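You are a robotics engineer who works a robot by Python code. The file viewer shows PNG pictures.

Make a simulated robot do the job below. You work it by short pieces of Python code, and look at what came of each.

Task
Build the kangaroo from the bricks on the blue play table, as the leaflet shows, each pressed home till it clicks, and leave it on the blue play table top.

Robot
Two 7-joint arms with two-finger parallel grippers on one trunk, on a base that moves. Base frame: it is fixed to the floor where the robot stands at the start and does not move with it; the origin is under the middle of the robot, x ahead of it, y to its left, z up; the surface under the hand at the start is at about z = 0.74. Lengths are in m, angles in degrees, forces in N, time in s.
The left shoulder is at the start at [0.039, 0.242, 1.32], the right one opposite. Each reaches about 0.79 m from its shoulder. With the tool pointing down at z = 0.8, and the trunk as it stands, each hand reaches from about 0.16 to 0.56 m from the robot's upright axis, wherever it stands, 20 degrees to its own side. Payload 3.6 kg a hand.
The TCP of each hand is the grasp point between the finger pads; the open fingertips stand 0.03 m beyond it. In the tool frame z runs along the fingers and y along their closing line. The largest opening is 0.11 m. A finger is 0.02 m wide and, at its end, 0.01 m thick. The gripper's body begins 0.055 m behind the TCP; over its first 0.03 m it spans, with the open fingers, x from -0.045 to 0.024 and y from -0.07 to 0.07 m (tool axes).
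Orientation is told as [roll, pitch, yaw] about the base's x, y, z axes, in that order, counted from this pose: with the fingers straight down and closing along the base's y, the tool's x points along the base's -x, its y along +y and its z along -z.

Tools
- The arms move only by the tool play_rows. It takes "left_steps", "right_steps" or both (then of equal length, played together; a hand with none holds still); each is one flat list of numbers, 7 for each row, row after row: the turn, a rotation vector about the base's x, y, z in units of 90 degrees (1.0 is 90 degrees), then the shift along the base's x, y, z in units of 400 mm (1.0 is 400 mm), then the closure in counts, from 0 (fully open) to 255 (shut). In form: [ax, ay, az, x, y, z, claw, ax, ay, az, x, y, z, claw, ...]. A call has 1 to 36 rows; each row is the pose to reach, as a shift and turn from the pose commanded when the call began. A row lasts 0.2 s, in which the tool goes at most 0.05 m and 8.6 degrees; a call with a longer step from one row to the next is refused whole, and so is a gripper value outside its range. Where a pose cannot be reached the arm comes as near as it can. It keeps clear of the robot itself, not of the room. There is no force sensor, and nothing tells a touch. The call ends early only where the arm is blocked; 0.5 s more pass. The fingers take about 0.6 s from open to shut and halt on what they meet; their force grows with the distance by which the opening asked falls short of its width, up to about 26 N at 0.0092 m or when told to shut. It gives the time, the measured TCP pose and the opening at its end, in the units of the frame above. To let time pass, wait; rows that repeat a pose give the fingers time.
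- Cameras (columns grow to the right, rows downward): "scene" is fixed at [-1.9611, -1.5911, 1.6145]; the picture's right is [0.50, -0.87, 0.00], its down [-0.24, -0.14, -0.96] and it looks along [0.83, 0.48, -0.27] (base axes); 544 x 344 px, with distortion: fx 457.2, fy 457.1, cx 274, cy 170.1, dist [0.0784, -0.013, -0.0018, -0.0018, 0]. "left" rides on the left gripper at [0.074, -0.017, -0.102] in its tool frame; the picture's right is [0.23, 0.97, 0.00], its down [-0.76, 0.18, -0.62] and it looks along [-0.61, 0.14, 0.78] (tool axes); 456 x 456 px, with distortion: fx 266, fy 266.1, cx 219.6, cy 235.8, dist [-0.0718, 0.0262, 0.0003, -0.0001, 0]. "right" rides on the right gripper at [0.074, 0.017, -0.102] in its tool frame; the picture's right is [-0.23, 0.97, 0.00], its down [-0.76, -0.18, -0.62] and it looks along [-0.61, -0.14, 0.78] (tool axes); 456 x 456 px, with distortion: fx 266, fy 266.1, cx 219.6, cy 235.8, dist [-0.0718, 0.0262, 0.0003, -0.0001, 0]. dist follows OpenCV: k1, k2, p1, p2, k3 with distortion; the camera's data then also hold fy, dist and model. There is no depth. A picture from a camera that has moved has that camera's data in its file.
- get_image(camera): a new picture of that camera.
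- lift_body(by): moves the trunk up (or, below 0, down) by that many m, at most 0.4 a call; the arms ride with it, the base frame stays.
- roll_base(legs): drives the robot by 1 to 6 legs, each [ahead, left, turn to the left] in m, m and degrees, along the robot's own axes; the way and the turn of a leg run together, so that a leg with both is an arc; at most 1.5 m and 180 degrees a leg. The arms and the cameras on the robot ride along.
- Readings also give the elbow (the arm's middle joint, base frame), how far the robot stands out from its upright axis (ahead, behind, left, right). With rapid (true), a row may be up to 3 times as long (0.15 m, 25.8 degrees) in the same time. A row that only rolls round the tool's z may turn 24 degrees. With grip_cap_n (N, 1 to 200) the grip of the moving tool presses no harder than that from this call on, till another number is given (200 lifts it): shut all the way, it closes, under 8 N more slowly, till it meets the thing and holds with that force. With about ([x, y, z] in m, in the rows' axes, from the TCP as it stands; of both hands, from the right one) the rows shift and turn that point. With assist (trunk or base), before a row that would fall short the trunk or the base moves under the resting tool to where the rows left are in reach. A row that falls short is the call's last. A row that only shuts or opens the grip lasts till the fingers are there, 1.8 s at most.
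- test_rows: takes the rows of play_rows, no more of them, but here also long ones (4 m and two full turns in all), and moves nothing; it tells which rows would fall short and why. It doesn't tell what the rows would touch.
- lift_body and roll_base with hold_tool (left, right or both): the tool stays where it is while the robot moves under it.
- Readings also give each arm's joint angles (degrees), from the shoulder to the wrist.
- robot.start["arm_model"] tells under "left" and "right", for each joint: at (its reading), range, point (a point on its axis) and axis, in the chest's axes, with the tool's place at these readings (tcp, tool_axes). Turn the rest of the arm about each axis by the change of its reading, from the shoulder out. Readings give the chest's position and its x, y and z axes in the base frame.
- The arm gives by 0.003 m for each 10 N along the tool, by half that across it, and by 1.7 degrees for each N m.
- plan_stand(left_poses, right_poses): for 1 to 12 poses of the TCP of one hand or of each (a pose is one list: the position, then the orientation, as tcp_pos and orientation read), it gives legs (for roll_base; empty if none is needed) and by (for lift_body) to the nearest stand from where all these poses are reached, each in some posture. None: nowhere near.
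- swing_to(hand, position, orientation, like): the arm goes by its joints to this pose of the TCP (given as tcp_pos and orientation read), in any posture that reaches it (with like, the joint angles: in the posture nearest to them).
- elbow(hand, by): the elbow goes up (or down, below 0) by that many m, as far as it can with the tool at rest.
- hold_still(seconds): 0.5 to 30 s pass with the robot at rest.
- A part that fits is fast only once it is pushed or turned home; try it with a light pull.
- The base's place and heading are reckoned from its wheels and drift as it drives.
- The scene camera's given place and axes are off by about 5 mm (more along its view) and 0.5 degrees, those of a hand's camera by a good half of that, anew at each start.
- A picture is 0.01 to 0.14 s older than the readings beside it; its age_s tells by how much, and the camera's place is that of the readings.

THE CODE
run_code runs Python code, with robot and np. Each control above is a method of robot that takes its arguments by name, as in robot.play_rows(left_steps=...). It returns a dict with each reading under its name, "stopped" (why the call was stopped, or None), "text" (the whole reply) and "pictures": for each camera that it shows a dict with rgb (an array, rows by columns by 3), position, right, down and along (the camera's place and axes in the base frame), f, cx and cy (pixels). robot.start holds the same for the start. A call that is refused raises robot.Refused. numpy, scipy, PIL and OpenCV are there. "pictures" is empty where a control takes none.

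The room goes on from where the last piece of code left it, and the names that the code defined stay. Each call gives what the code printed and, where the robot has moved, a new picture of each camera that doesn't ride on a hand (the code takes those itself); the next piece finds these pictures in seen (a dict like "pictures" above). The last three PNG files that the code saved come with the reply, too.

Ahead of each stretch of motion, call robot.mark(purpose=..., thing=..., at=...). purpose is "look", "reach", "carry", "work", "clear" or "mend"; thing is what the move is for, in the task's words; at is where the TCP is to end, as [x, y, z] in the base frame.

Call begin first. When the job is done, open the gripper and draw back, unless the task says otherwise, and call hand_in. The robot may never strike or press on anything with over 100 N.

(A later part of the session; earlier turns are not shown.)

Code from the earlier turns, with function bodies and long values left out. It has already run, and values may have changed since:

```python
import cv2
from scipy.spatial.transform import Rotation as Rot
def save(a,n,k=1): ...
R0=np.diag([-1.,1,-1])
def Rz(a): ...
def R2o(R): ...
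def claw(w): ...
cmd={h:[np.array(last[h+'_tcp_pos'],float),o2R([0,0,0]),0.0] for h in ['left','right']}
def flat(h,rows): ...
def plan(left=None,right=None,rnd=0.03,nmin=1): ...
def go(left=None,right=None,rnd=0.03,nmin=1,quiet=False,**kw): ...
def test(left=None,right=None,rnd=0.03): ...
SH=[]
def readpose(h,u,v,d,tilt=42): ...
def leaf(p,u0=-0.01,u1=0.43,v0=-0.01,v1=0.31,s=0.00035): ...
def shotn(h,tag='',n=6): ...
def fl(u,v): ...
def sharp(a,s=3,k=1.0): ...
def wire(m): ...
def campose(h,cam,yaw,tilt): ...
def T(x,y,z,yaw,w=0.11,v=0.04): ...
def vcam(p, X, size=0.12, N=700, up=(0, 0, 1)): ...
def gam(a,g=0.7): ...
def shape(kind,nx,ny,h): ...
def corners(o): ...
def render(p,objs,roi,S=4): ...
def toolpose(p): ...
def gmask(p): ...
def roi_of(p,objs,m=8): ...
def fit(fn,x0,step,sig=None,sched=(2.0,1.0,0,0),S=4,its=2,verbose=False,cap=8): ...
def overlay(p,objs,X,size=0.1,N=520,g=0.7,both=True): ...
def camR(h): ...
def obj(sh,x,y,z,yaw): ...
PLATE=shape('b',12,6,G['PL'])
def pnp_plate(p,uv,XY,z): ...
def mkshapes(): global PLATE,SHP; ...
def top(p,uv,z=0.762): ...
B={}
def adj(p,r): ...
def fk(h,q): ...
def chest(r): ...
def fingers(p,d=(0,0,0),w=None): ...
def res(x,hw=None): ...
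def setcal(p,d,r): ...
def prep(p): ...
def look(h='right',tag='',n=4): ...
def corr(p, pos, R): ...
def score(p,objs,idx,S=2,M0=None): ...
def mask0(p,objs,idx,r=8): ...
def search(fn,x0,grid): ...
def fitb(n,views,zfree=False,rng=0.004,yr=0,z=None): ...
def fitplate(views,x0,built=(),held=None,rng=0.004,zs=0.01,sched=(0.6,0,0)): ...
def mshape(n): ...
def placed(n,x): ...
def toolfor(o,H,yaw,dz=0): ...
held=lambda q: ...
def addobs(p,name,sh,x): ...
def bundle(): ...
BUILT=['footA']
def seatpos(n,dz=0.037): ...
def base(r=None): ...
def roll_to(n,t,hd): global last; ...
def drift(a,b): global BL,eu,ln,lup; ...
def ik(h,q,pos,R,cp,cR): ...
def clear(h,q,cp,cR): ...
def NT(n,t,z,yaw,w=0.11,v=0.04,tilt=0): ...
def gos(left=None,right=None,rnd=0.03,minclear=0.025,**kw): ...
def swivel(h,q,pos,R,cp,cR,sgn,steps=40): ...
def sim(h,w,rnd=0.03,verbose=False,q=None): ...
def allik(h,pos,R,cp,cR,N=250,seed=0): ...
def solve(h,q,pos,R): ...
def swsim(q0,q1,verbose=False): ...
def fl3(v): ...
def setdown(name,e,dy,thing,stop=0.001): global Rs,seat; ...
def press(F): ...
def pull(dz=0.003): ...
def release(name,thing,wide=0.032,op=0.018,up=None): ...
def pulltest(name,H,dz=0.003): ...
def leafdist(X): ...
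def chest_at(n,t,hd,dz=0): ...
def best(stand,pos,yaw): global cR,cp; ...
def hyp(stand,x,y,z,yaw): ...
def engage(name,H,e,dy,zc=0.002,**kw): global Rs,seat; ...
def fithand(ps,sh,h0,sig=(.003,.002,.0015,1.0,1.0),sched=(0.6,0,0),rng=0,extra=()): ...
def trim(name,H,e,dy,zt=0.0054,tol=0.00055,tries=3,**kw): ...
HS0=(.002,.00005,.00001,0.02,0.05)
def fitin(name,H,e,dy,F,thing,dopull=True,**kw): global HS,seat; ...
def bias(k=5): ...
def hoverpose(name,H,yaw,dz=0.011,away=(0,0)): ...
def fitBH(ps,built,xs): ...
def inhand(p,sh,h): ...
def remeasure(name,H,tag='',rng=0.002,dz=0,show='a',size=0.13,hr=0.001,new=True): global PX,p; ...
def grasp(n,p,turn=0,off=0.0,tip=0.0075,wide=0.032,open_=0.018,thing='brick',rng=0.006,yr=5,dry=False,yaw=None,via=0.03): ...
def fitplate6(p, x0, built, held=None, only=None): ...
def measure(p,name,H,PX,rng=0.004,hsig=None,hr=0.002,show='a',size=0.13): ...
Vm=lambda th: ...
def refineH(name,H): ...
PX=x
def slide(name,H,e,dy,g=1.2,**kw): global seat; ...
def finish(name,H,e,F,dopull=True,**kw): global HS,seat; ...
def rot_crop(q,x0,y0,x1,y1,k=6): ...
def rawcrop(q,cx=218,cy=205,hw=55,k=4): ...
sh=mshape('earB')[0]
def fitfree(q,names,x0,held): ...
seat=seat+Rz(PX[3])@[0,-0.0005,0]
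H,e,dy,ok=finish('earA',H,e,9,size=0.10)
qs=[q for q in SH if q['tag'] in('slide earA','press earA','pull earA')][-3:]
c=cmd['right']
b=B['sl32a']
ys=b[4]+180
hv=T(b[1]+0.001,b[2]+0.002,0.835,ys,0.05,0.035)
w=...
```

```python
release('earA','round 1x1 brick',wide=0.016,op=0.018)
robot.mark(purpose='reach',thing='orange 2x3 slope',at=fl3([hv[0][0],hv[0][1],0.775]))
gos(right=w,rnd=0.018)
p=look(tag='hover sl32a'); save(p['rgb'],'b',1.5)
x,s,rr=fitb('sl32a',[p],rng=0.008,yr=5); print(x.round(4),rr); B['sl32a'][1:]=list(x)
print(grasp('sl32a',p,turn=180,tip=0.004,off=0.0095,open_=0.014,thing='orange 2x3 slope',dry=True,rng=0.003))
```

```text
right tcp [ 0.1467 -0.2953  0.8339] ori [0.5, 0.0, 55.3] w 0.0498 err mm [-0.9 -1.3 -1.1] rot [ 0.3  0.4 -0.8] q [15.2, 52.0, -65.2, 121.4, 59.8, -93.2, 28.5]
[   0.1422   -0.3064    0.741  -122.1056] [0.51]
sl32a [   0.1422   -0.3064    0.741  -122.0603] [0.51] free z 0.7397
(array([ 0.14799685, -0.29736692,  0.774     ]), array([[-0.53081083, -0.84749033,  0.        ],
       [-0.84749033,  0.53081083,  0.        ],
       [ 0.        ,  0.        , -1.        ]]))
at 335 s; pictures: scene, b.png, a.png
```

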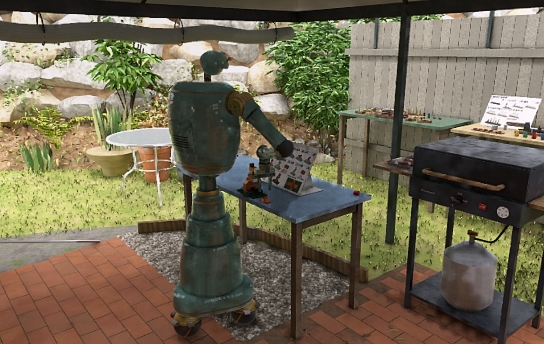

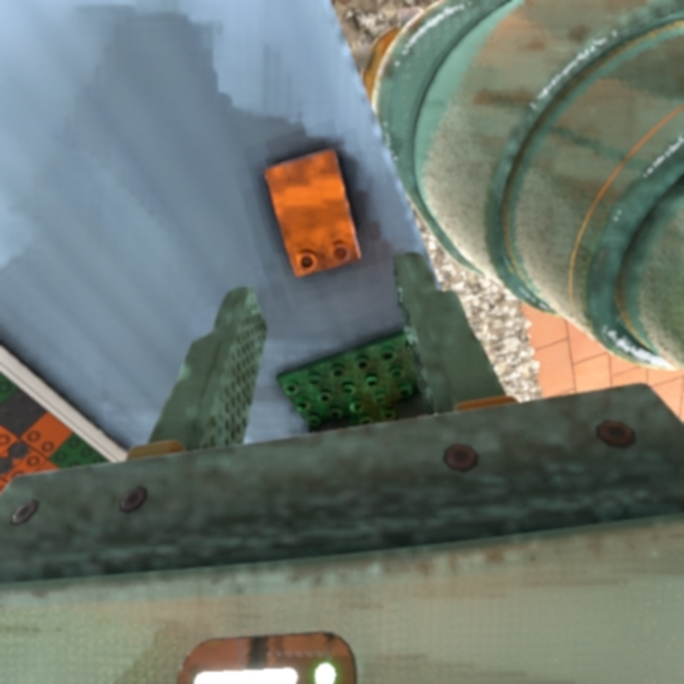

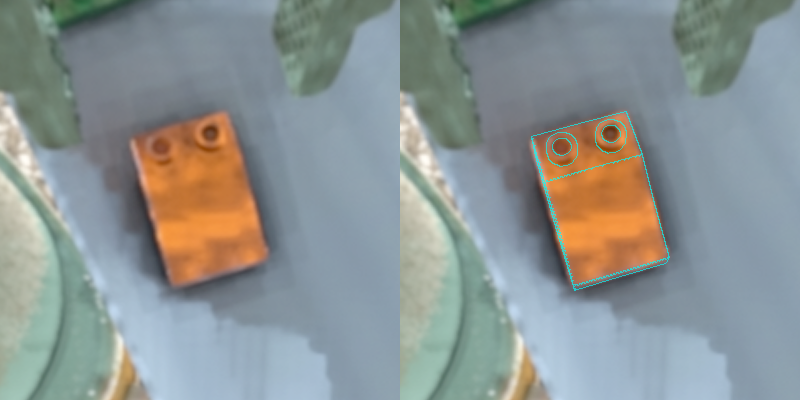

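```python
H=grasp('sl32a',p,turn=180,tip=0.004,off=0.0095,open_=0.014,thing='orange 2x3 slope',rng=0.003)
print(SH[-1]['pt'])
pos,R=hoverpose('snout',H,PX[3]+180,dz=0.009,away=(0.005,0))
c=cmd['right']; X_=Rz(PX[3])@np.array([1.,0,0])
w=[[c[0]+[0.002,0.003,0.075],c[1],255,0.035],
   [pos+X_*0.075+[0,0,0.018],Rz(63)@R0,255,0.035],
   [pos+X_*0.004+[0,0,0.014],R,255,0.025],[pos,R,255,0.010]]
sim('right',w,0.018); test(right=w)
for r_ in plan(None,w,0.018)['right']: print(r_[0].round(3), (Rz(-PX[3])@(r_[0]-PX[:3])/0.016+[6,3,0]).round(1)[:2], R2o(r_[1]).round(0))
```

```text
sl32a [   0.1422   -0.3064    0.741  -122.0928] [0.51] free z 0.7401
right tcp [ 0.1478 -0.2995  0.774 ] ori [0.2, 0.0, 57.6] w 0.0309 err mm [-0.2 -2.2  0. ] rot [ 0.1  0.2 -0.3] q [13.4, 47.4, -67.1, 108.6, 52.1, -82.0, 18.8]
in hand [ 9.300000e-03  3.000000e-04  3.440000e-02 -3.491000e-01 -1.798733e+02] [0.63]
[ 0.14716213 -0.30018061  0.77475476]
min clearance arm,wrist,hand [0.246 0.2   0.152] end [0.287 0.266 0.204] elbow [ 0.109 -0.442  1.091] q [  39.   30.  -71.  125.   93. -131.   53.]
12 rows: every row is in reach
[ 0.148 -0.297  0.785] [16.7  1.9] [ 0.  0. 58.]
[ 0.149 -0.296  0.81 ] [16.6  1.9] [ 0.  0. 58.]
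[ 0.15  -0.294  0.843] [16.5  1.9] [ 0.  0. 58.]
[ 0.158 -0.285  0.873] [15.8  2.2] [ 0.  0. 59.]
[ 0.168 -0.273  0.902] [14.9  2.4] [ 0.  0. 60.]
[ 0.177 -0.262  0.932] [14.   2.7] [ 0.  0. 61.]
[ 0.187 -0.25   0.96 ] [13.   2.9] [ 0.  0. 63.]
[ 0.197 -0.231  0.968] [11.7  3. ] [ 0.  0. 64.]
[ 0.206 -0.209  0.967] [10.2  3. ] [ 0.  0. 65.]
[ 0.215 -0.19   0.964] [8.9 3. ] [ 0.  0. 66.]
[ 0.219 -0.181  0.959] [8.3 3. ] [ 0.  0. 66.]
[ 0.219 -0.179  0.951] [8.1 3. ] [ 0.  0. 66.]
at 336 s; pictures: scene, a.png, b.png
```

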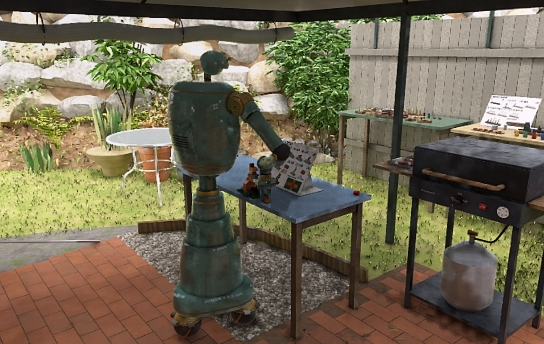

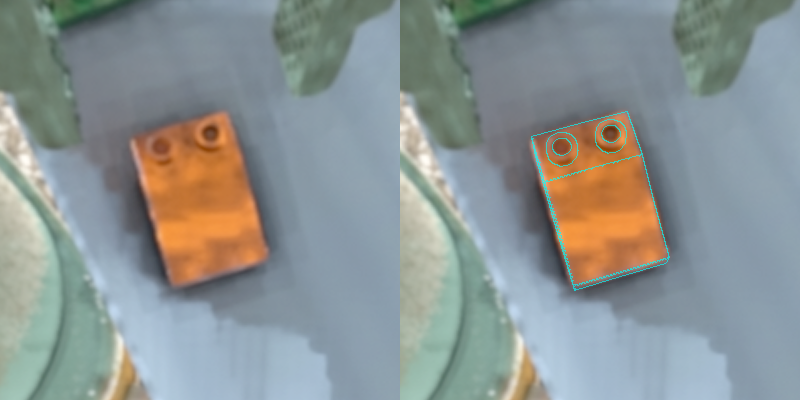

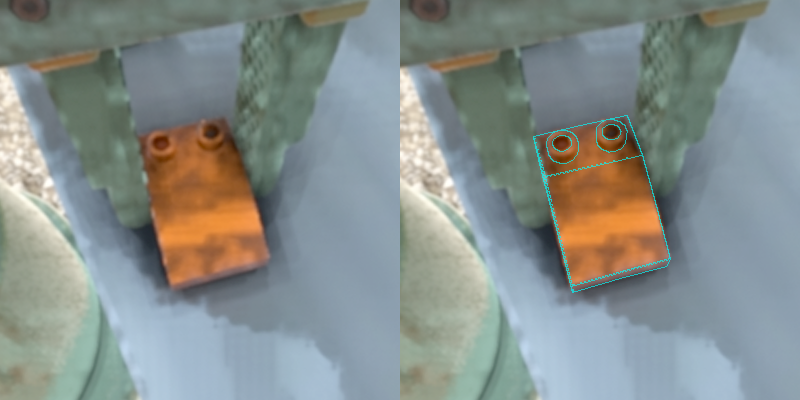

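```python
pos,R=hoverpose('snout',H,PX[3]+180,dz=0.009,away=(0.007,0))
w=[[c[0]+[0.002,0.003,0.075],c[1],255,0.035],
   [pos+X_*0.075+[0,0,0.018],Rz(63)@R0,255,0.035],
   [pos+X_*0.004+[0,0,0.013],R,255,0.025],[pos,R,255,0.010]]
robot.mark(purpose='carry',thing='orange 2x3 slope',at=fl3(pos-X_*0.007-[0,0,0.009]))
gos(right=w,rnd=0.018)
HS=HS0; H,e,dy=remeasure('snout',H,'hover',rng=0.005,size=0.15,show='c'); H,e,dy=refineH('snout',H)
```

```text
right tcp [ 0.2183 -0.1817  0.9517] ori [0.3, 0.1, 65.7] w 0.0308 err mm [-0.4 -1.3  0.6] rot [ 0.   0.3 -0.7] q [39.1, 31.4, -71.2, 125.8, 92.7, -130.1, 53.0]
plate [   0.2322   -0.1475    0.7391 -113.3387] [-0.02  0.12] [0.55] hand [0.0093 0.0344] [0.48] | off [ 6.09 -0.76 11.29] yaw -0.64 (-1) pt-cmd [-1.  -0.9  0.8]
H z: planned 34.4, reading 33.6, grip picture 34.8, hover picture 34.3 -> 34.3
plate [   0.232    -0.1476    0.7394 -113.3956] [-0.01  0.05] [0.55] hand [0.0094 0.0343] [0.47] | off [ 5.99 -0.6  11.1 ] yaw -0.60 (-1) pt-cmd [-1.  -0.9  0.8]
at 339 s; pictures: scene, c.png
```

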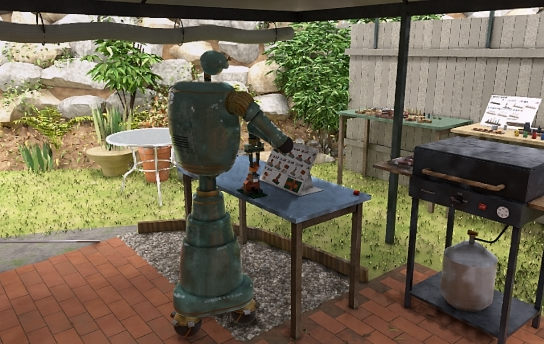

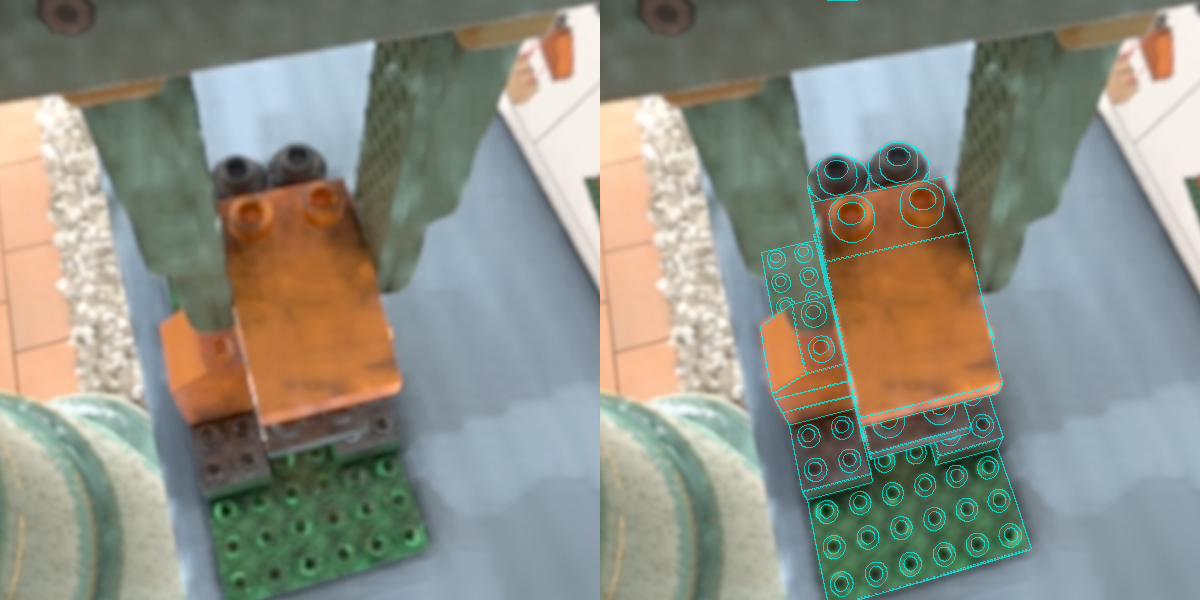

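```python
H=np.array(H); H[0]+=(H[2]-0.0340)*0.6; H[2]=0.0340
H,e,dy=remeasure('snout',H,new=False,rng=0,show=None,hr=0)
robot.mark(purpose='work',thing='orange 2x3 slope',at=fl3(cmd['right'][0]-e))
HS=HS0
c=cmd['right']; go(right=[[c[0]-e+X_*0.0006+[0,0,0.0056],Rz(-dy)@c[1],255,0.005]],quiet=True,nmin=2)
H,e,dy=remeasure('snout',H,'trim',size=0.13)
H,e,dy=trim('snout',H,e,dy,size=0.13,tries=2,tol=0.0007)
H,e,dy=engage('snout',H,e,dy,size=0.13)
```

```text
plate [   0.2322   -0.1473    0.7388 -113.333 ] [-0.09  0.11] [0.54] hand [0.0095 0.034 ] [0.47] | off [ 6.46 -0.72 12.01] yaw -0.63 (-1) pt-cmd [-1.  -0.9  0.8]
plate [   0.2327   -0.1477    0.7393 -113.3238] [-0.07 -0.08] [0.54] hand [0.0094 0.034 ] [0.48] | off [-0.13  0.08  5.94] yaw -0.20 (-0) pt-cmd [-0.3 -0.7  1.7]
right tcp [ 0.2207 -0.1775  0.9434] ori [0.2, -0.2, 66.3] w 0.0308 err mm [-0.9 -2.1  2.4] rot [ 0.3  0.1 -0.7] q [38.3, 30.3, -71.2, 124.0, 90.6, -129.1, 51.0]
plate [   0.232    -0.1489    0.7394 -113.2821] [-0.07  0.07] [0.55] hand [0.0095 0.034 ] [0.49] | off [ 0.45 -0.41  4.55] yaw -0.30 (-0) pt-cmd [-1.6 -2.1  4.2]
at 341 s; pictures: scene, a.png
```

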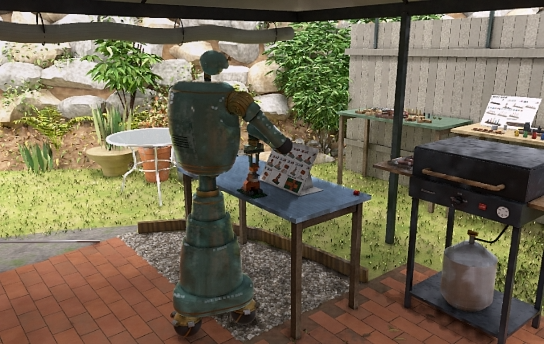

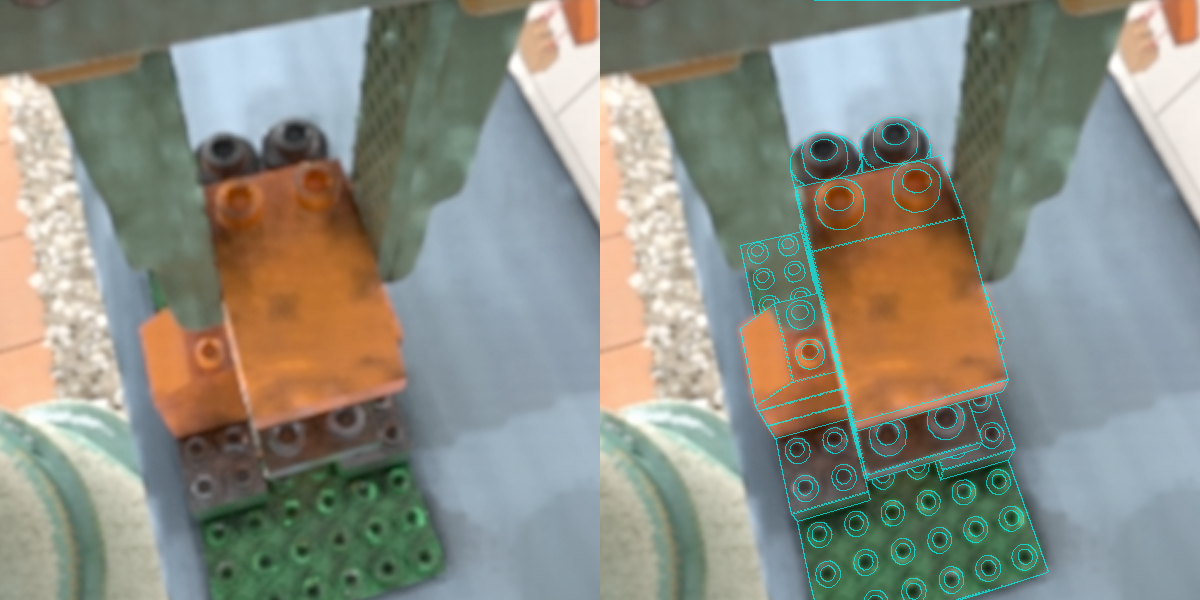

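```python
seat=seat+Rz(PX[3])@[-0.0005,0.0005,0]
go(right=[[seat+[0,0,0.003],Rs,255,0.002]],nmin=3)
H,e,dy=remeasure('snout',H,'slide',size=0.13)
```

```text
right tcp [ 0.2209 -0.1774  0.9434] ori [0.3, -0.1, 66.3] w 0.0308 err mm [-1.3 -2.3  1.4] rot [ 0.2  0.2 -0.7] q [38.4, 30.3, -71.2, 123.9, 90.8, -129.1, 51.0]
plate [   0.2328   -0.1492    0.7381 -113.2837] [-0.07  0.11] [0.54] hand [0.0094 0.034 ] [0.49] | off [ 0.31 -0.31  4.44] yaw -0.27 (-0) pt-cmd [-1.2 -2.6  1.8]
at 341 s; pictures: scene, a.png
```

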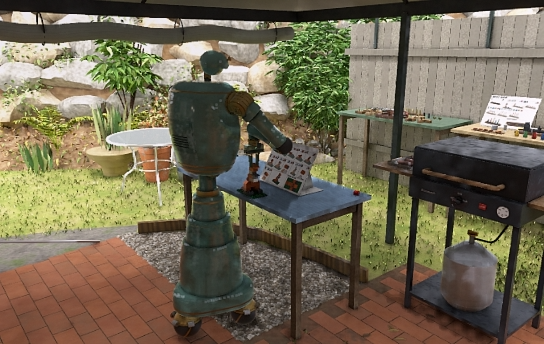

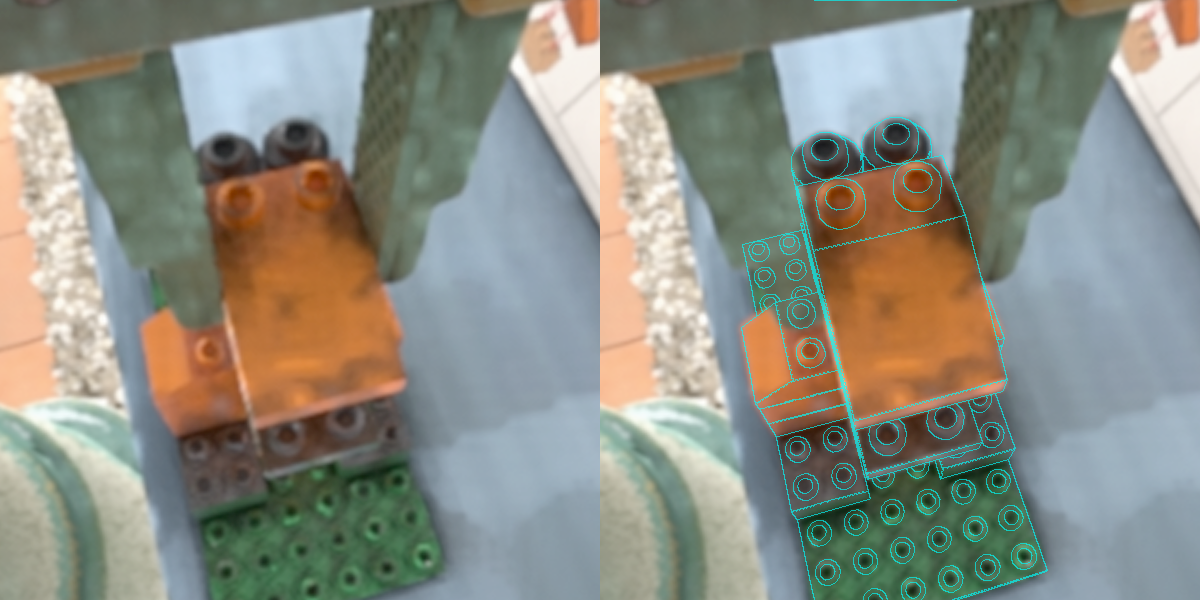

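```python
seat=seat+Rz(PX[3])@[-0.0004,0.0005,0]
go(right=[[seat+[0,0,0.0032],Rs,255,0.002]],nmin=3)
H,e,dy=remeasure('snout',H,'slide',size=0.13)
```

```text
right tcp [ 0.2224 -0.1775  0.9437] ori [0.4, 0.0, 66.3] w 0.0308 err mm [-0.5 -2.6  1.5] rot [ 0.2  0.4 -0.7] q [38.5, 30.1, -71.3, 123.7, 91.0, -129.2, 51.0]
plate [   0.2333   -0.1479    0.7388 -113.2502] [-0.03  0.14] [0.53] hand [0.0094 0.034 ] [0.48] | off [ 0.27 -0.41  4.51] yaw -0.29 (-0) pt-cmd [-1.4 -1.5  2.4]
at 342 s; pictures: scene, a.png
```

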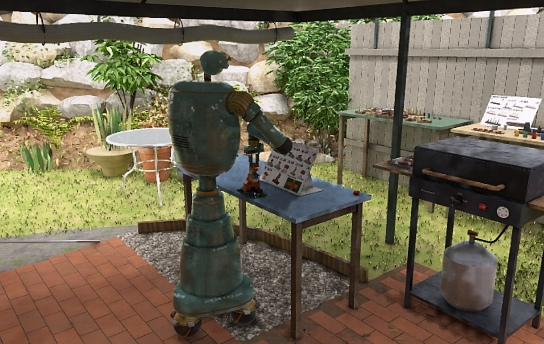

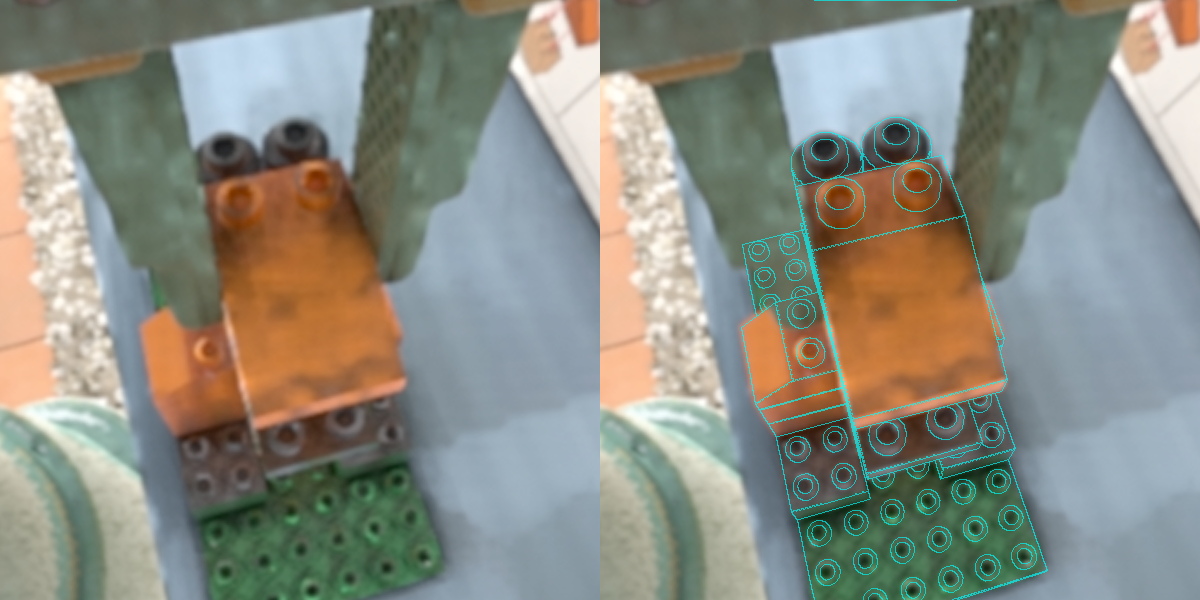

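```python
qs=[q for q in SH if q['tag'] in('trim snout','set snout','slide snout')][-4:]
def gray(q): return cv2.GaussianBlur(cv2.cvtColor(q['rgb'],cv2.COLOR_RGB2GRAY).astype(np.float32),(0,0),0.8)
def shift(a,b,box):
    x0,y0,x1,y1=box; M=np.eye(2,3,dtype=np.float32)
    A=a[y0:y1,x0:x1]; B_=b[y0:y1,x0:x1]
    cc,M=cv2.findTransformECC(A,B_,M,cv2.MOTION_TRANSLATION,(3,100,1e-6),None,1); return M[:,2].round(2)
boxes={'leaflet':(10,170,85,250),'floor':(365,130,450,220),'base plate':(185,95,255,130),'arms':(195,137,245,155),'ears':(205,250,262,275),'snout':(200,170,255,245)}
im=qs[1]['rgb'].copy()
for k,bx in boxes.items(): cv2.rectangle(im,bx[:2],bx[2:],(255,255,0),1)
save(im,'a',2)
for i in (0,2,3):
    print(qs[i]['tag'],{k:tuple(shift(gray(qs[1]),gray(qs[i]),bx)) for k,bx in boxes.items()})
```

```text
trim snout {'leaflet': (np.float32(-0.19), np.float32(-1.08)), 'floor': (np.float32(-0.99), np.float32(-0.29)), 'base plate': (np.float32(-0.22), np.float32(-0.8)), 'arms': (np.float32(-0.13), np.float32(-0.63)), 'ears': (np.float32(-0.2), np.float32(-1.87)), 'snout': (np.float32(0.09), np.float32(-0.61))}
slide snout {'leaflet': (np.float32(-0.2), np.float32(0.2)), 'floor': (np.float32(-0.33), np.float32(0.07)), 'base plate': (np.float32(-0.1), np.float32(0.01)), 'arms': (np.float32(0.17), np.float32(-0.75)), 'ears': (np.float32(-0.02), np.float32(0.04)), 'snout': (np.float32(-0.15), np.float32(-0.01))}
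slide snout {'leaflet': (np.float32(-0.37), np.float32(-0.28)), 'floor': (np.float32(-0.25), np.float32(-0.37)), 'base plate': (np.float32(-0.26), np.float32(-0.03)), 'arms': (np.float32(-0.02), np.float32(-0.6)), 'ears': (np.float32(0.01), np.float32(0.05)), 'snout': (np.float32(-0.14), np.float32(0.04))}
at 342 s; pictures: a.png
```

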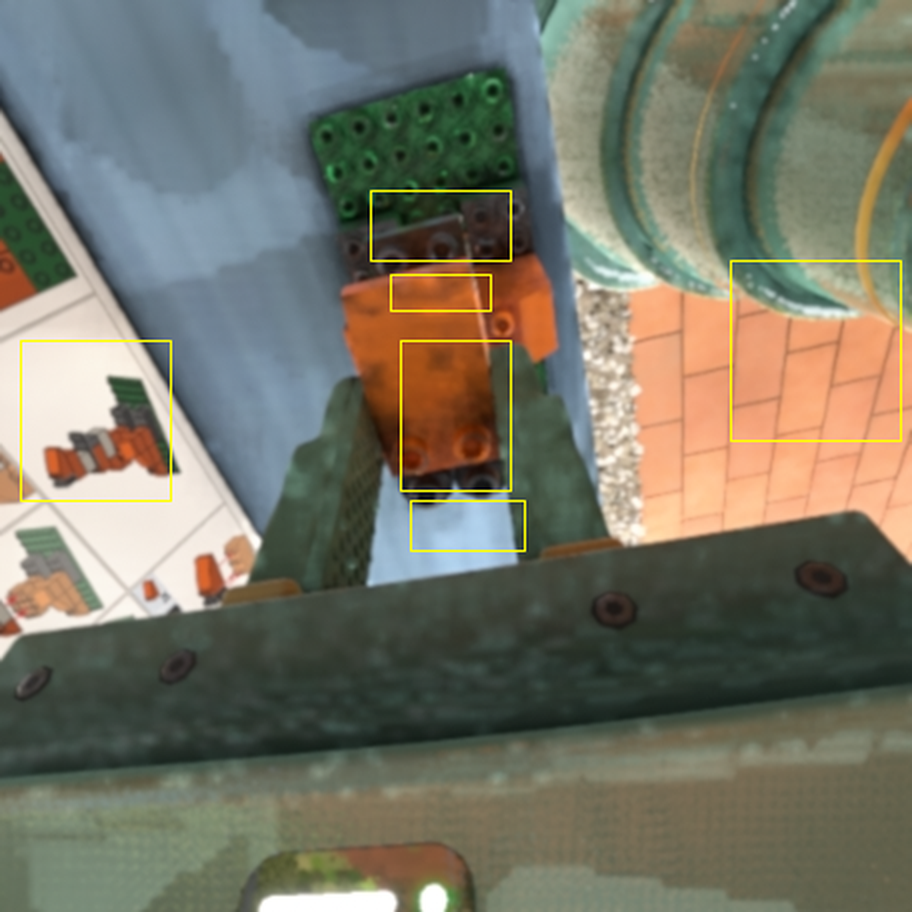

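```python
seat=seat+Rz(PX[3])@[0.0003,-0.0002,0]
go(right=[[seat+[0,0,-0.0003],Rs,255,0.003]],nmin=2)
H,e,dy=remeasure('snout',H,'press',size=0.13)
```

```text
right tcp [ 0.2207 -0.1764  0.9426] ori [0.3, 0.0, 66.2] w 0.0308 err mm [-1.9 -1.3  3.9] rot [ 0.1  0.3 -0.8] q [38.4, 30.1, -71.2, 123.6, 90.7, -129.0, 50.8]
plate [   0.2325   -0.1485    0.7396 -113.4301] [-0.04  0.04] [0.55] hand [0.0094 0.034 ] [0.48] | off [-0.01 -0.16  3.41] yaw -0.16 (-0) pt-cmd [-1.7 -1.7  5.5]
at 343 s; pictures: scene, a.png
```

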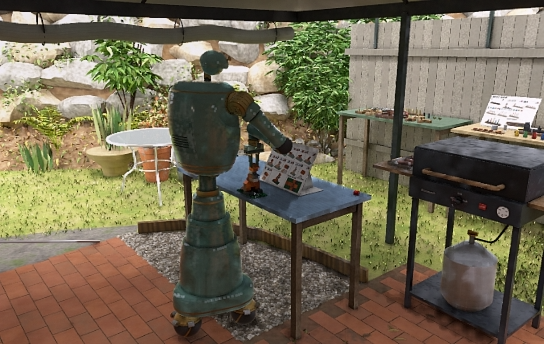

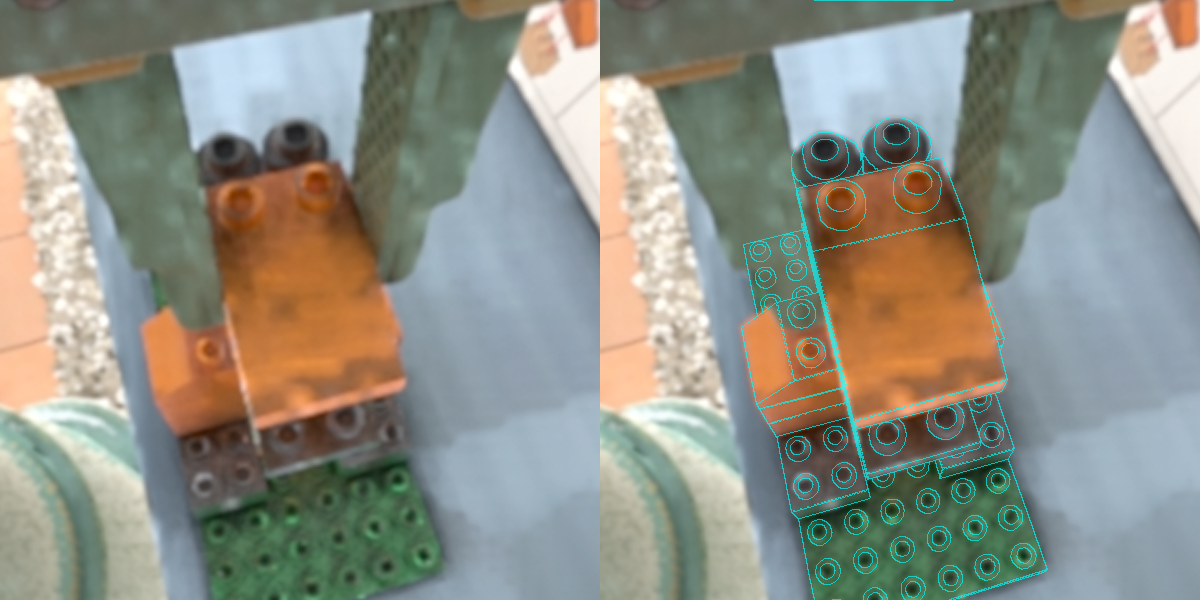

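```python
go(right=[[seat+[0,0,-0.0028],Rs,255,0.003]],nmin=2)
H,e,dy=remeasure('snout',H,'press',size=0.13)
```

```text
right tcp [ 0.2217 -0.1775  0.9406] ori [0.3, 0.0, 66.2] w 0.0308 err mm [-0.9 -2.4  4.4] rot [ 0.1  0.3 -0.8] q [38.1, 30.1, -71.2, 123.3, 90.1, -128.7, 50.3]
plate [   0.2331   -0.1477    0.7392 -113.2901] [-0.17  0.14] [0.54] hand [0.0095 0.034 ] [0.45] | off [ 0.39 -0.08  1.42] yaw -0.27 (-0) pt-cmd [-1.1 -1.2  5.6]
at 343 s; pictures: scene, a.png
```

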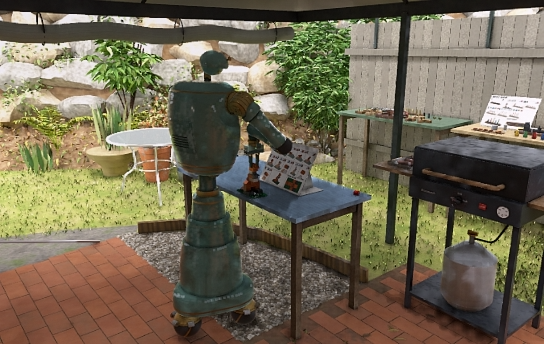

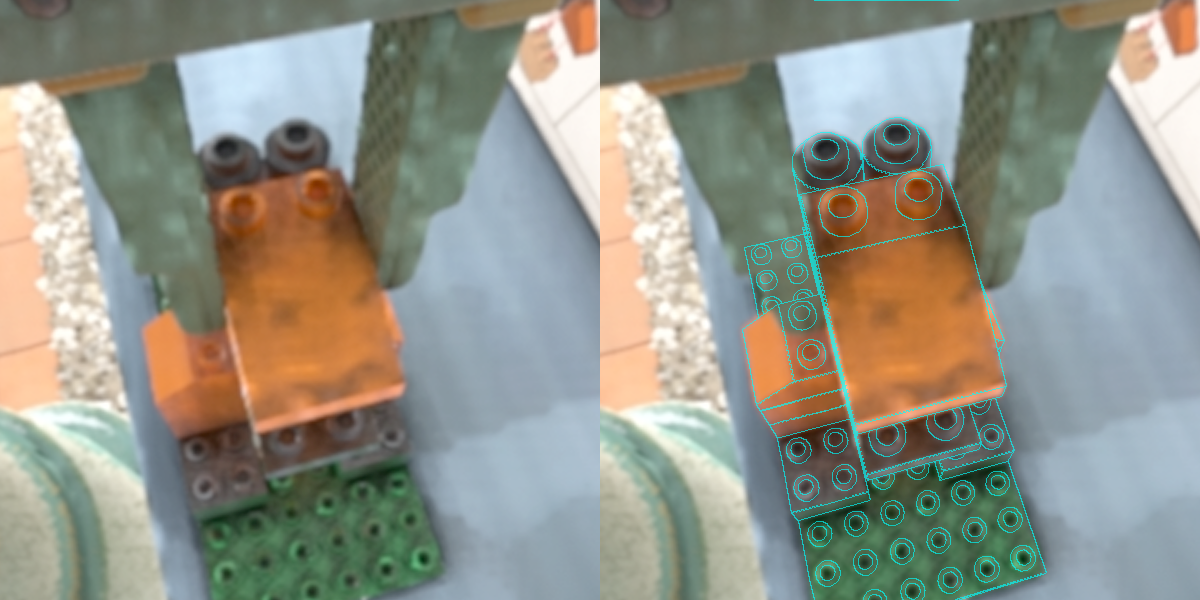

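```python
go(right=[[seat+[0,0,-0.0054],Rs,255,0.003]],nmin=2)
H,e,dy=remeasure('snout',H,'press',size=0.13)
print('invariant',((Rz(-PX[3])@e)[0]-0.52*e[2])*1e3)
```

```text
right tcp [ 0.2213 -0.1777  0.9401] ori [0.0, -0.3, 66.3] w 0.0308 err mm [-1.3 -2.6  6.5] rot [ 0.3 -0.1 -0.7] q [37.7, 30.3, -71.1, 123.5, 89.3, -128.3, 49.9]
plate [   0.2327   -0.1488    0.7396 -113.2233] [0.03 0.09] [0.53] hand [0.0095 0.034 ] [0.5] | off [ 0.44 -0.2   1.06] yaw -0.29 (-0) pt-cmd [-1.8 -2.4  8.4]
invariant -0.10789395805479811
at 344 s; pictures: scene, a.png
```

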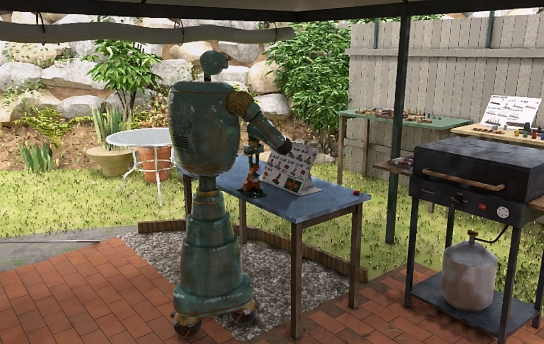

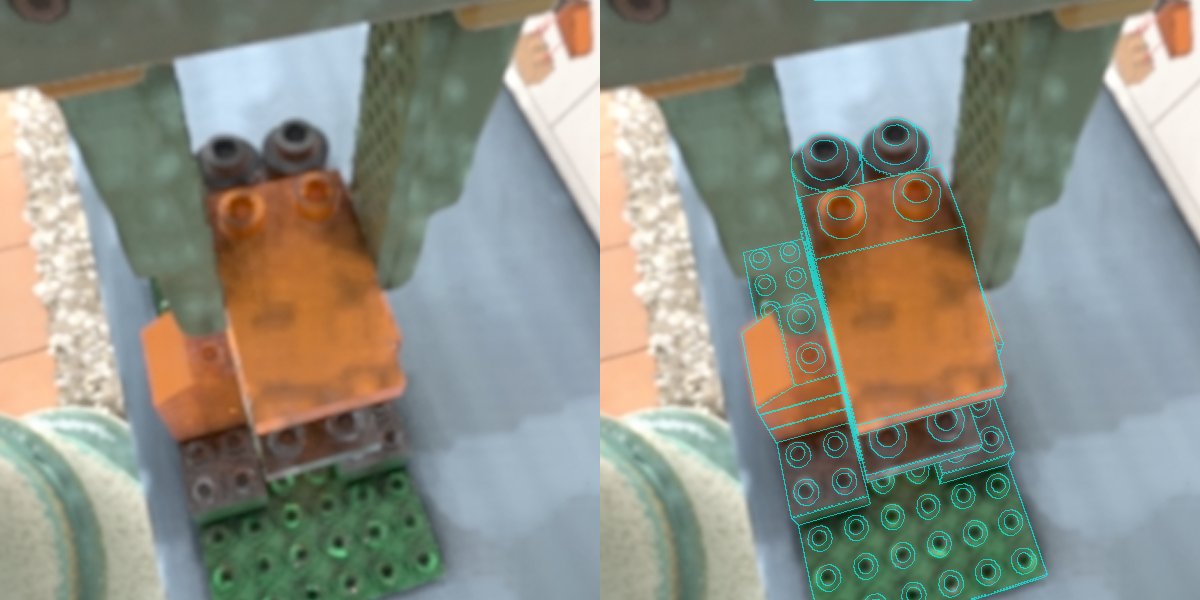

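```python
seat=seat+[0,0,0.0009]
H,e2=pulltest('snout',H)
print('invariant',((Rz(-PX[3])@e2)[0]-0.52*e2[2])*1e3)
sh=mshape('snout')[0]
qs=[q for q in SH if q['tag'] in('press snout','pull snout')][-2:]
for q in qs:
    hd=lambda qq:inhand(qq,sh,H)
    x,s,rr=fitplate([q],PX,BUILT,hd,rng=0.003,sched=(0.8,0.3))
    x6,oo,rr=fitfree(q,['plate']+BUILT,x,hd); hb=oo[BUILT.index('head')+1]
    rel=hb[1].T@(hd(q)[2]-hb[2]); print(q['tag'],x6.round(4),rr,(rel*1e3-[16,0,19.3]).round(2))
save(np.hstack([rawcrop(q,cx=220,cy=190,hw=75) for q in qs]),'a')
pl=look('left',tag='left obs'); save(pl['rgb'][:260,80:400],'b',3)
```

```text
right tcp [ 0.2214 -0.1777  0.943 ] ori [0.2, 0.0, 66.3] w 0.0308 err mm [-1.2 -2.6  0.1] rot [ 0.1  0.2 -0.7] q [37.7, 29.9, -70.4, 123.7, 90.7, -130.0, 50.9]
plate [   0.2346   -0.1486    0.7418 -113.3759] [-0.17  0.05] [0.53] hand [0.0095 0.034 ] [0.47] | off [ 0.16 -0.06  0.78] yaw -0.21 (-0) pt-cmd [ 0.2 -1.9  1. ]
invariant -0.24745422637994294
press snout [ 2.32700e-01 -1.48800e-01  7.39700e-01 -1.13272e+02  3.77000e-02
  7.42000e-02] [0.53] [ 0.36 -0.12  0.97]
pull snout [ 2.347000e-01 -1.484000e-01  7.416000e-01 -1.133361e+02 -2.375000e-01
  7.580000e-02] [0.54] [ 0.29 -0.08  0.86]
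at 345 s; pictures: scene, c.png, a.png, b.png
```

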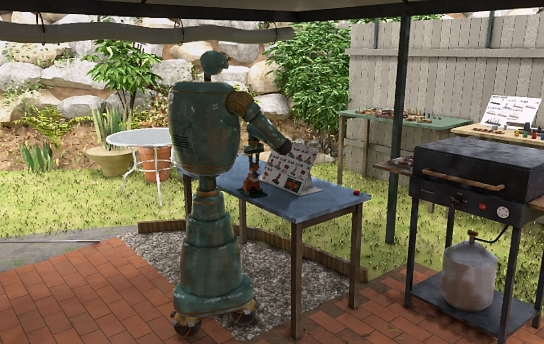

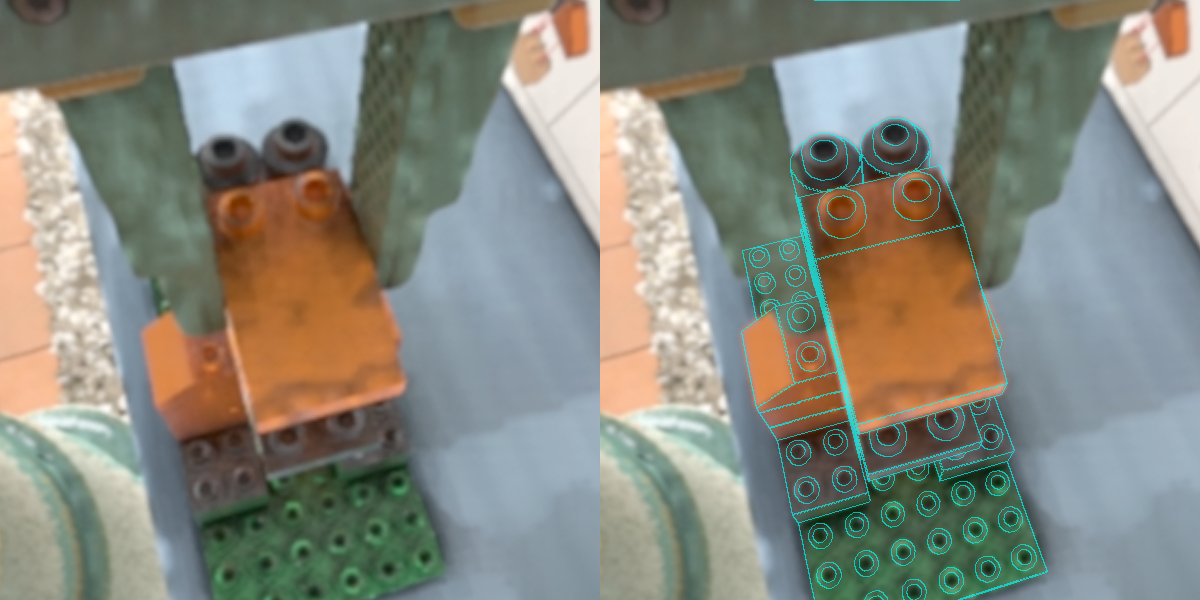

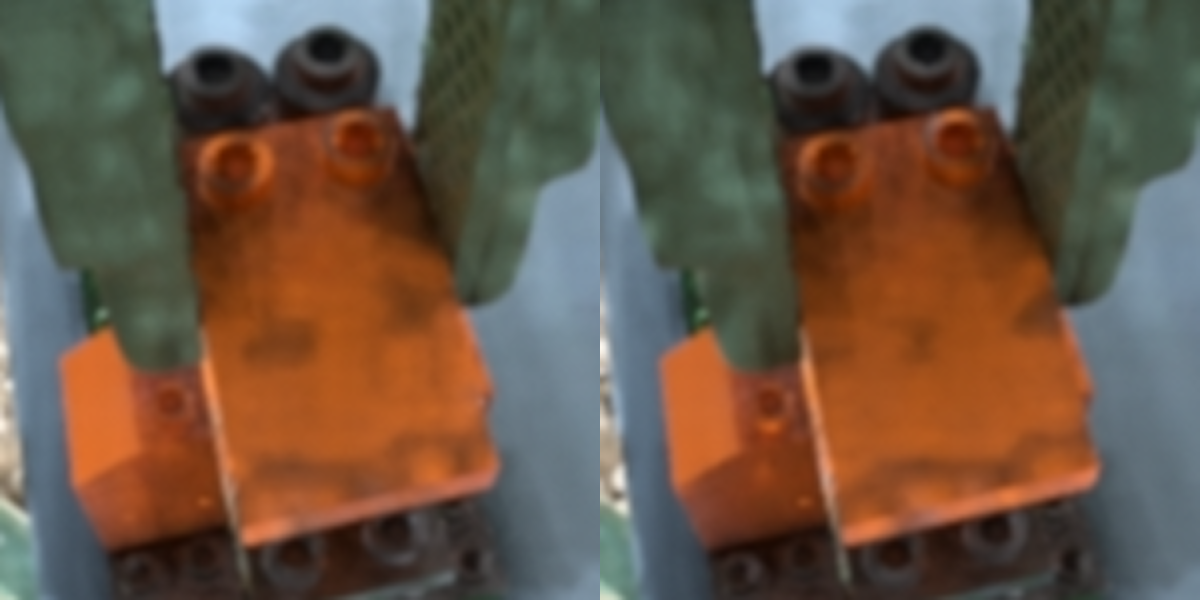

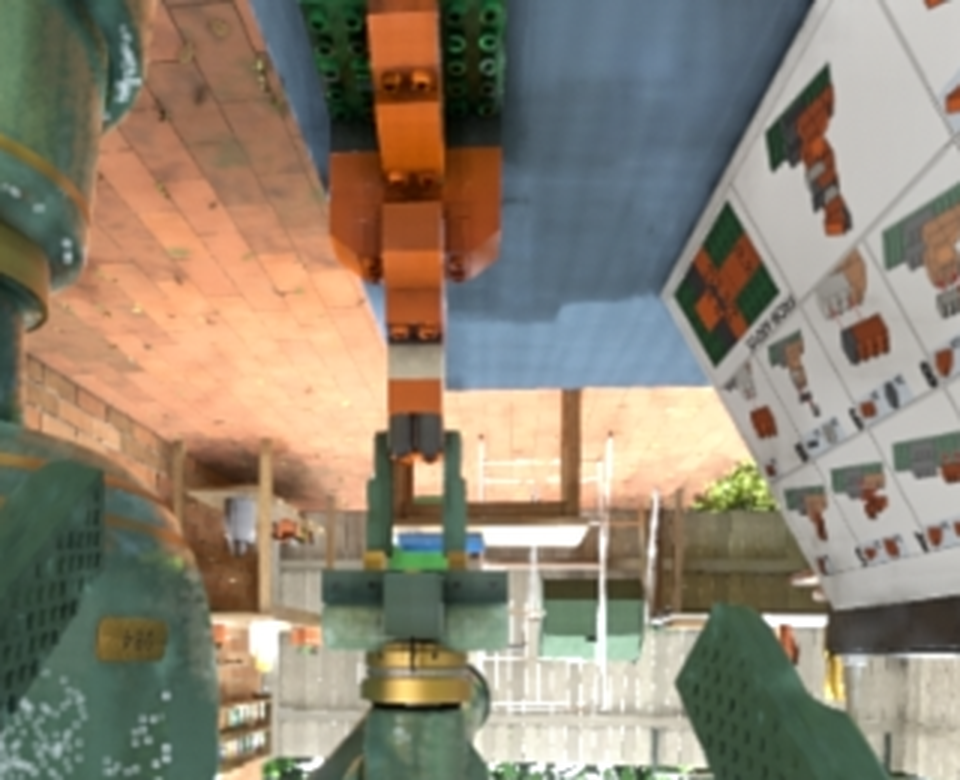

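```python
ALL=BUILT+['snout']
order={n:i for i,n in enumerate(ALL)}
def built_at(tag):
    n=tag.split(' ')[1]
    m={'o23l':'chest','lg22':'neck','sl32a':'snout'}.get(n,n)
    return ALL[:order[m]],m
tags=['hover backsl','trim backsl','set backsl','hover g12','set g12','hover chest','set chest','hover arms','slide arms','hover neck','trim neck','set neck','hover head','set head','hover earB','set earB','hover earA','set earA','hover snout','set snout']
HH={'backsl':[.0004,.0004,.0375,-.35,-179.95],'g12':[.0001,.0004,.035,-.35,.05],'chest':[.0005,.0004,.035,-.35,.05],'arms':[.0083,.0004,.031,-.35,-179.95],'neck':[-.0009,.0004,.0373,-.35,.05],'head':[.007,.0004,.0347,-.35,.05],'earB':[-.0005,.0004,.0371,-.35,.05],'earA':[-.0007,.0004,.037,-.35,.05],'snout':[.0095,.0004,.034,-.35,-179.95]}
V=[]
for t in tags:
    q=[q for q in SH if q['tag']==t and q['h']=='right'][-1]; bl,m=built_at(t)
    hd=(lambda m:(lambda qq:inhand(qq,mshape(m)[0],np.array(HH[m]))))(m)
    x0=np.array([0.2372,-0.150,0.741,-112.4]) if order[m]<=order['chest'] else np.array([0.233,-0.1485,0.7405,-113.4])
    x,s,rr=fitplate([q],x0,bl,hd,rng=0.004,sched=(0.8,0.3))
    x6,s,rr=fitplate6(q,x,bl,hd)
    ztop=max([placed(k,x)[2][2]-x[2]+0.019 for k in bl]); M=Rot.from_rotvec(np.radians([x6[4],x6[5],0])).as_matrix(); cc=x6[:3]+[0,0,ztop]
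    oo=[(s_,M@R_,M@(t_-cc)+cc) for s_,R_,t_ in [obj(PLATE,*x6[:4])]+[placed(k,x6[:4]) for k in bl]]+[hd(q)]
    V.append((t,q,bl,oo)); 
print('done',len(V))
```

```text
done 20
at 345 s; pictures: none, as the robot has not moved
```

```python
for n in BUILT:
    vs=[v for v in V if n in v[2]]
    def f(x,vs=vs,n=n):
        out=[]
        for t,q,bl,oo in vs:
            i=bl.index(n)+1; o2=list(oo); o2[i]=(oo[i][0],oo[i][1],oo[i][2]+[0,0,x[0]]); out.append((q,o2,[i]))
        return out
    try:
        x,s,rr=fit(f,[0.0005],[.0003],sig=[0.01],sched=(0.4,0),its=3,cap=4)
        print(n.ljust(8),'dz %.2f mm'%(x[0]*1e3),'views',len(vs))
    except Exception as ex: print(n,'failed',repr(ex)[:80])
```

```text
footA    dz 0.46 mm views 20
footB    dz -0.01 mm views 20
tail23   dz -0.07 mm views 20
tailtip  dz 0.64 mm views 20
tailsl   dz 0.86 mm views 20
legA     dz 1.54 mm views 20
legB     dz -0.05 mm views 20
hip      dz 0.04 mm views 20
body24   dz -0.34 mm views 20
thighA   dz 0.29 mm views 20
thighB   dz -0.68 mm views 20
belly    dz -0.09 mm views 20
backsl   dz -0.07 mm views 17
g12      dz -0.16 mm views 15
chest    dz 0.02 mm views 13
arms     dz -0.35 mm views 11
neck     dz -0.04 mm views 8
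head     dz -0.16 mm views 6
earB     dz -0.68 mm views 4
earA     dz -0.09 mm views 2
at 345 s; pictures: none, as the robot has not moved
```

```python
for nm in ['tailtip','tailsl','thighA','thighB']:
    qs=[q for q in SH if q['h']=='right' and q['tag'].split(' ')[-1]==nm and q['tag'].split(' ')[0] in('trim','set','press','pull')][-5:]
    bl=ALL[:order[nm]]
    for q in qs:
        # model pose from the tool's place: target under the tool
        Rt=q['pR'] if 'pR' in q else None
        print(nm,q['tag'],q['pt'].round(4),((q['pt']-q['cmd'][0])*1e3).round(1))
print([k for k in SH[-1].keys()])
q=[q for q in SH if q['tag']=='trim neck'][-1]; v=[v for v in V if v[0]=='trim neck'][0]
ims=[]
for t in ['hover neck','trim neck','set earA']:
    v=[v for v in V if v[0]==t][0]; o=v[3][v[2].index('tailsl')+1]
    ims.append(overlay(v[1],v[3],o[2]+[0,0,0.0],0.11,500))
save(np.vstack(ims),'a')
```

```text
tailtip trim tailtip [ 0.2679 -0.0864  0.7892] [-3.4 -0.5  0.9]
tailtip set tailtip [ 0.2699 -0.0861  0.7888] [-1.7 -0.3  3.5]
tailtip press tailtip [ 0.2692 -0.0868  0.7849] [-2.4 -1.   4.2]
tailtip press tailtip [ 0.2692 -0.0867  0.7849] [-2.4 -0.9  7.2]
tailtip pull tailtip [ 0.2702 -0.0853  0.7876] [-1.4  0.5  1.3]
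tailsl trim tailsl [ 0.2545 -0.121   0.8059] [-2.8 -0.2  1.6]
tailsl trim tailsl [ 0.255  -0.1215  0.8055] [-2.5 -0.9  1.8]
tailsl set tailsl [ 0.254  -0.122   0.8032] [-3.3 -1.4  2.3]
tailsl press tailsl [ 0.2539 -0.1225  0.8022] [-3.4 -1.9 10.5]
tailsl pull tailsl [ 0.2539 -0.1215  0.8027] [-3.4 -0.9  0.5]
thighA trim thighA [ 0.2094 -0.1439  0.847 ] [-3.5 -1.   1.5]
thighA set thighA [ 0.2091 -0.1446  0.8436] [-4.2 -1.7  1.6]
thighA press thighA [ 0.2087 -0.1434  0.8392] [-4.6 -0.5  4.4]
thighA pull thighA [ 0.2091 -0.145   0.8419] [-4.2 -2.1  0.4]
thighB trim thighB [ 0.2701 -0.1716  0.8456] [-3.5 -3.3  1.1]
thighB trim thighB [ 0.2691 -0.1704  0.8459] [-3.9 -2.5  2.1]
thighB set thighB [ 0.269  -0.1694  0.8437] [-3.9 -1.4  3.2]
thighB press thighB [ 0.2681 -0.1702  0.839 ] [-4.8 -2.3  5.6]
thighB pull thighB [ 0.2692 -0.1701  0.8431] [-3.7 -2.2  1.9]
['position', 'right', 'down', 'along', 'f', 'cx', 'cy', 'fy', 'dist', 'model', 'age_s', 'rgb', 'h', 'tag', 'tcp', 'ori', 'w', 'i', 'Rt', 'pt', 'I', 'gm', 'cmd']
at 345 s; pictures: a.png
```

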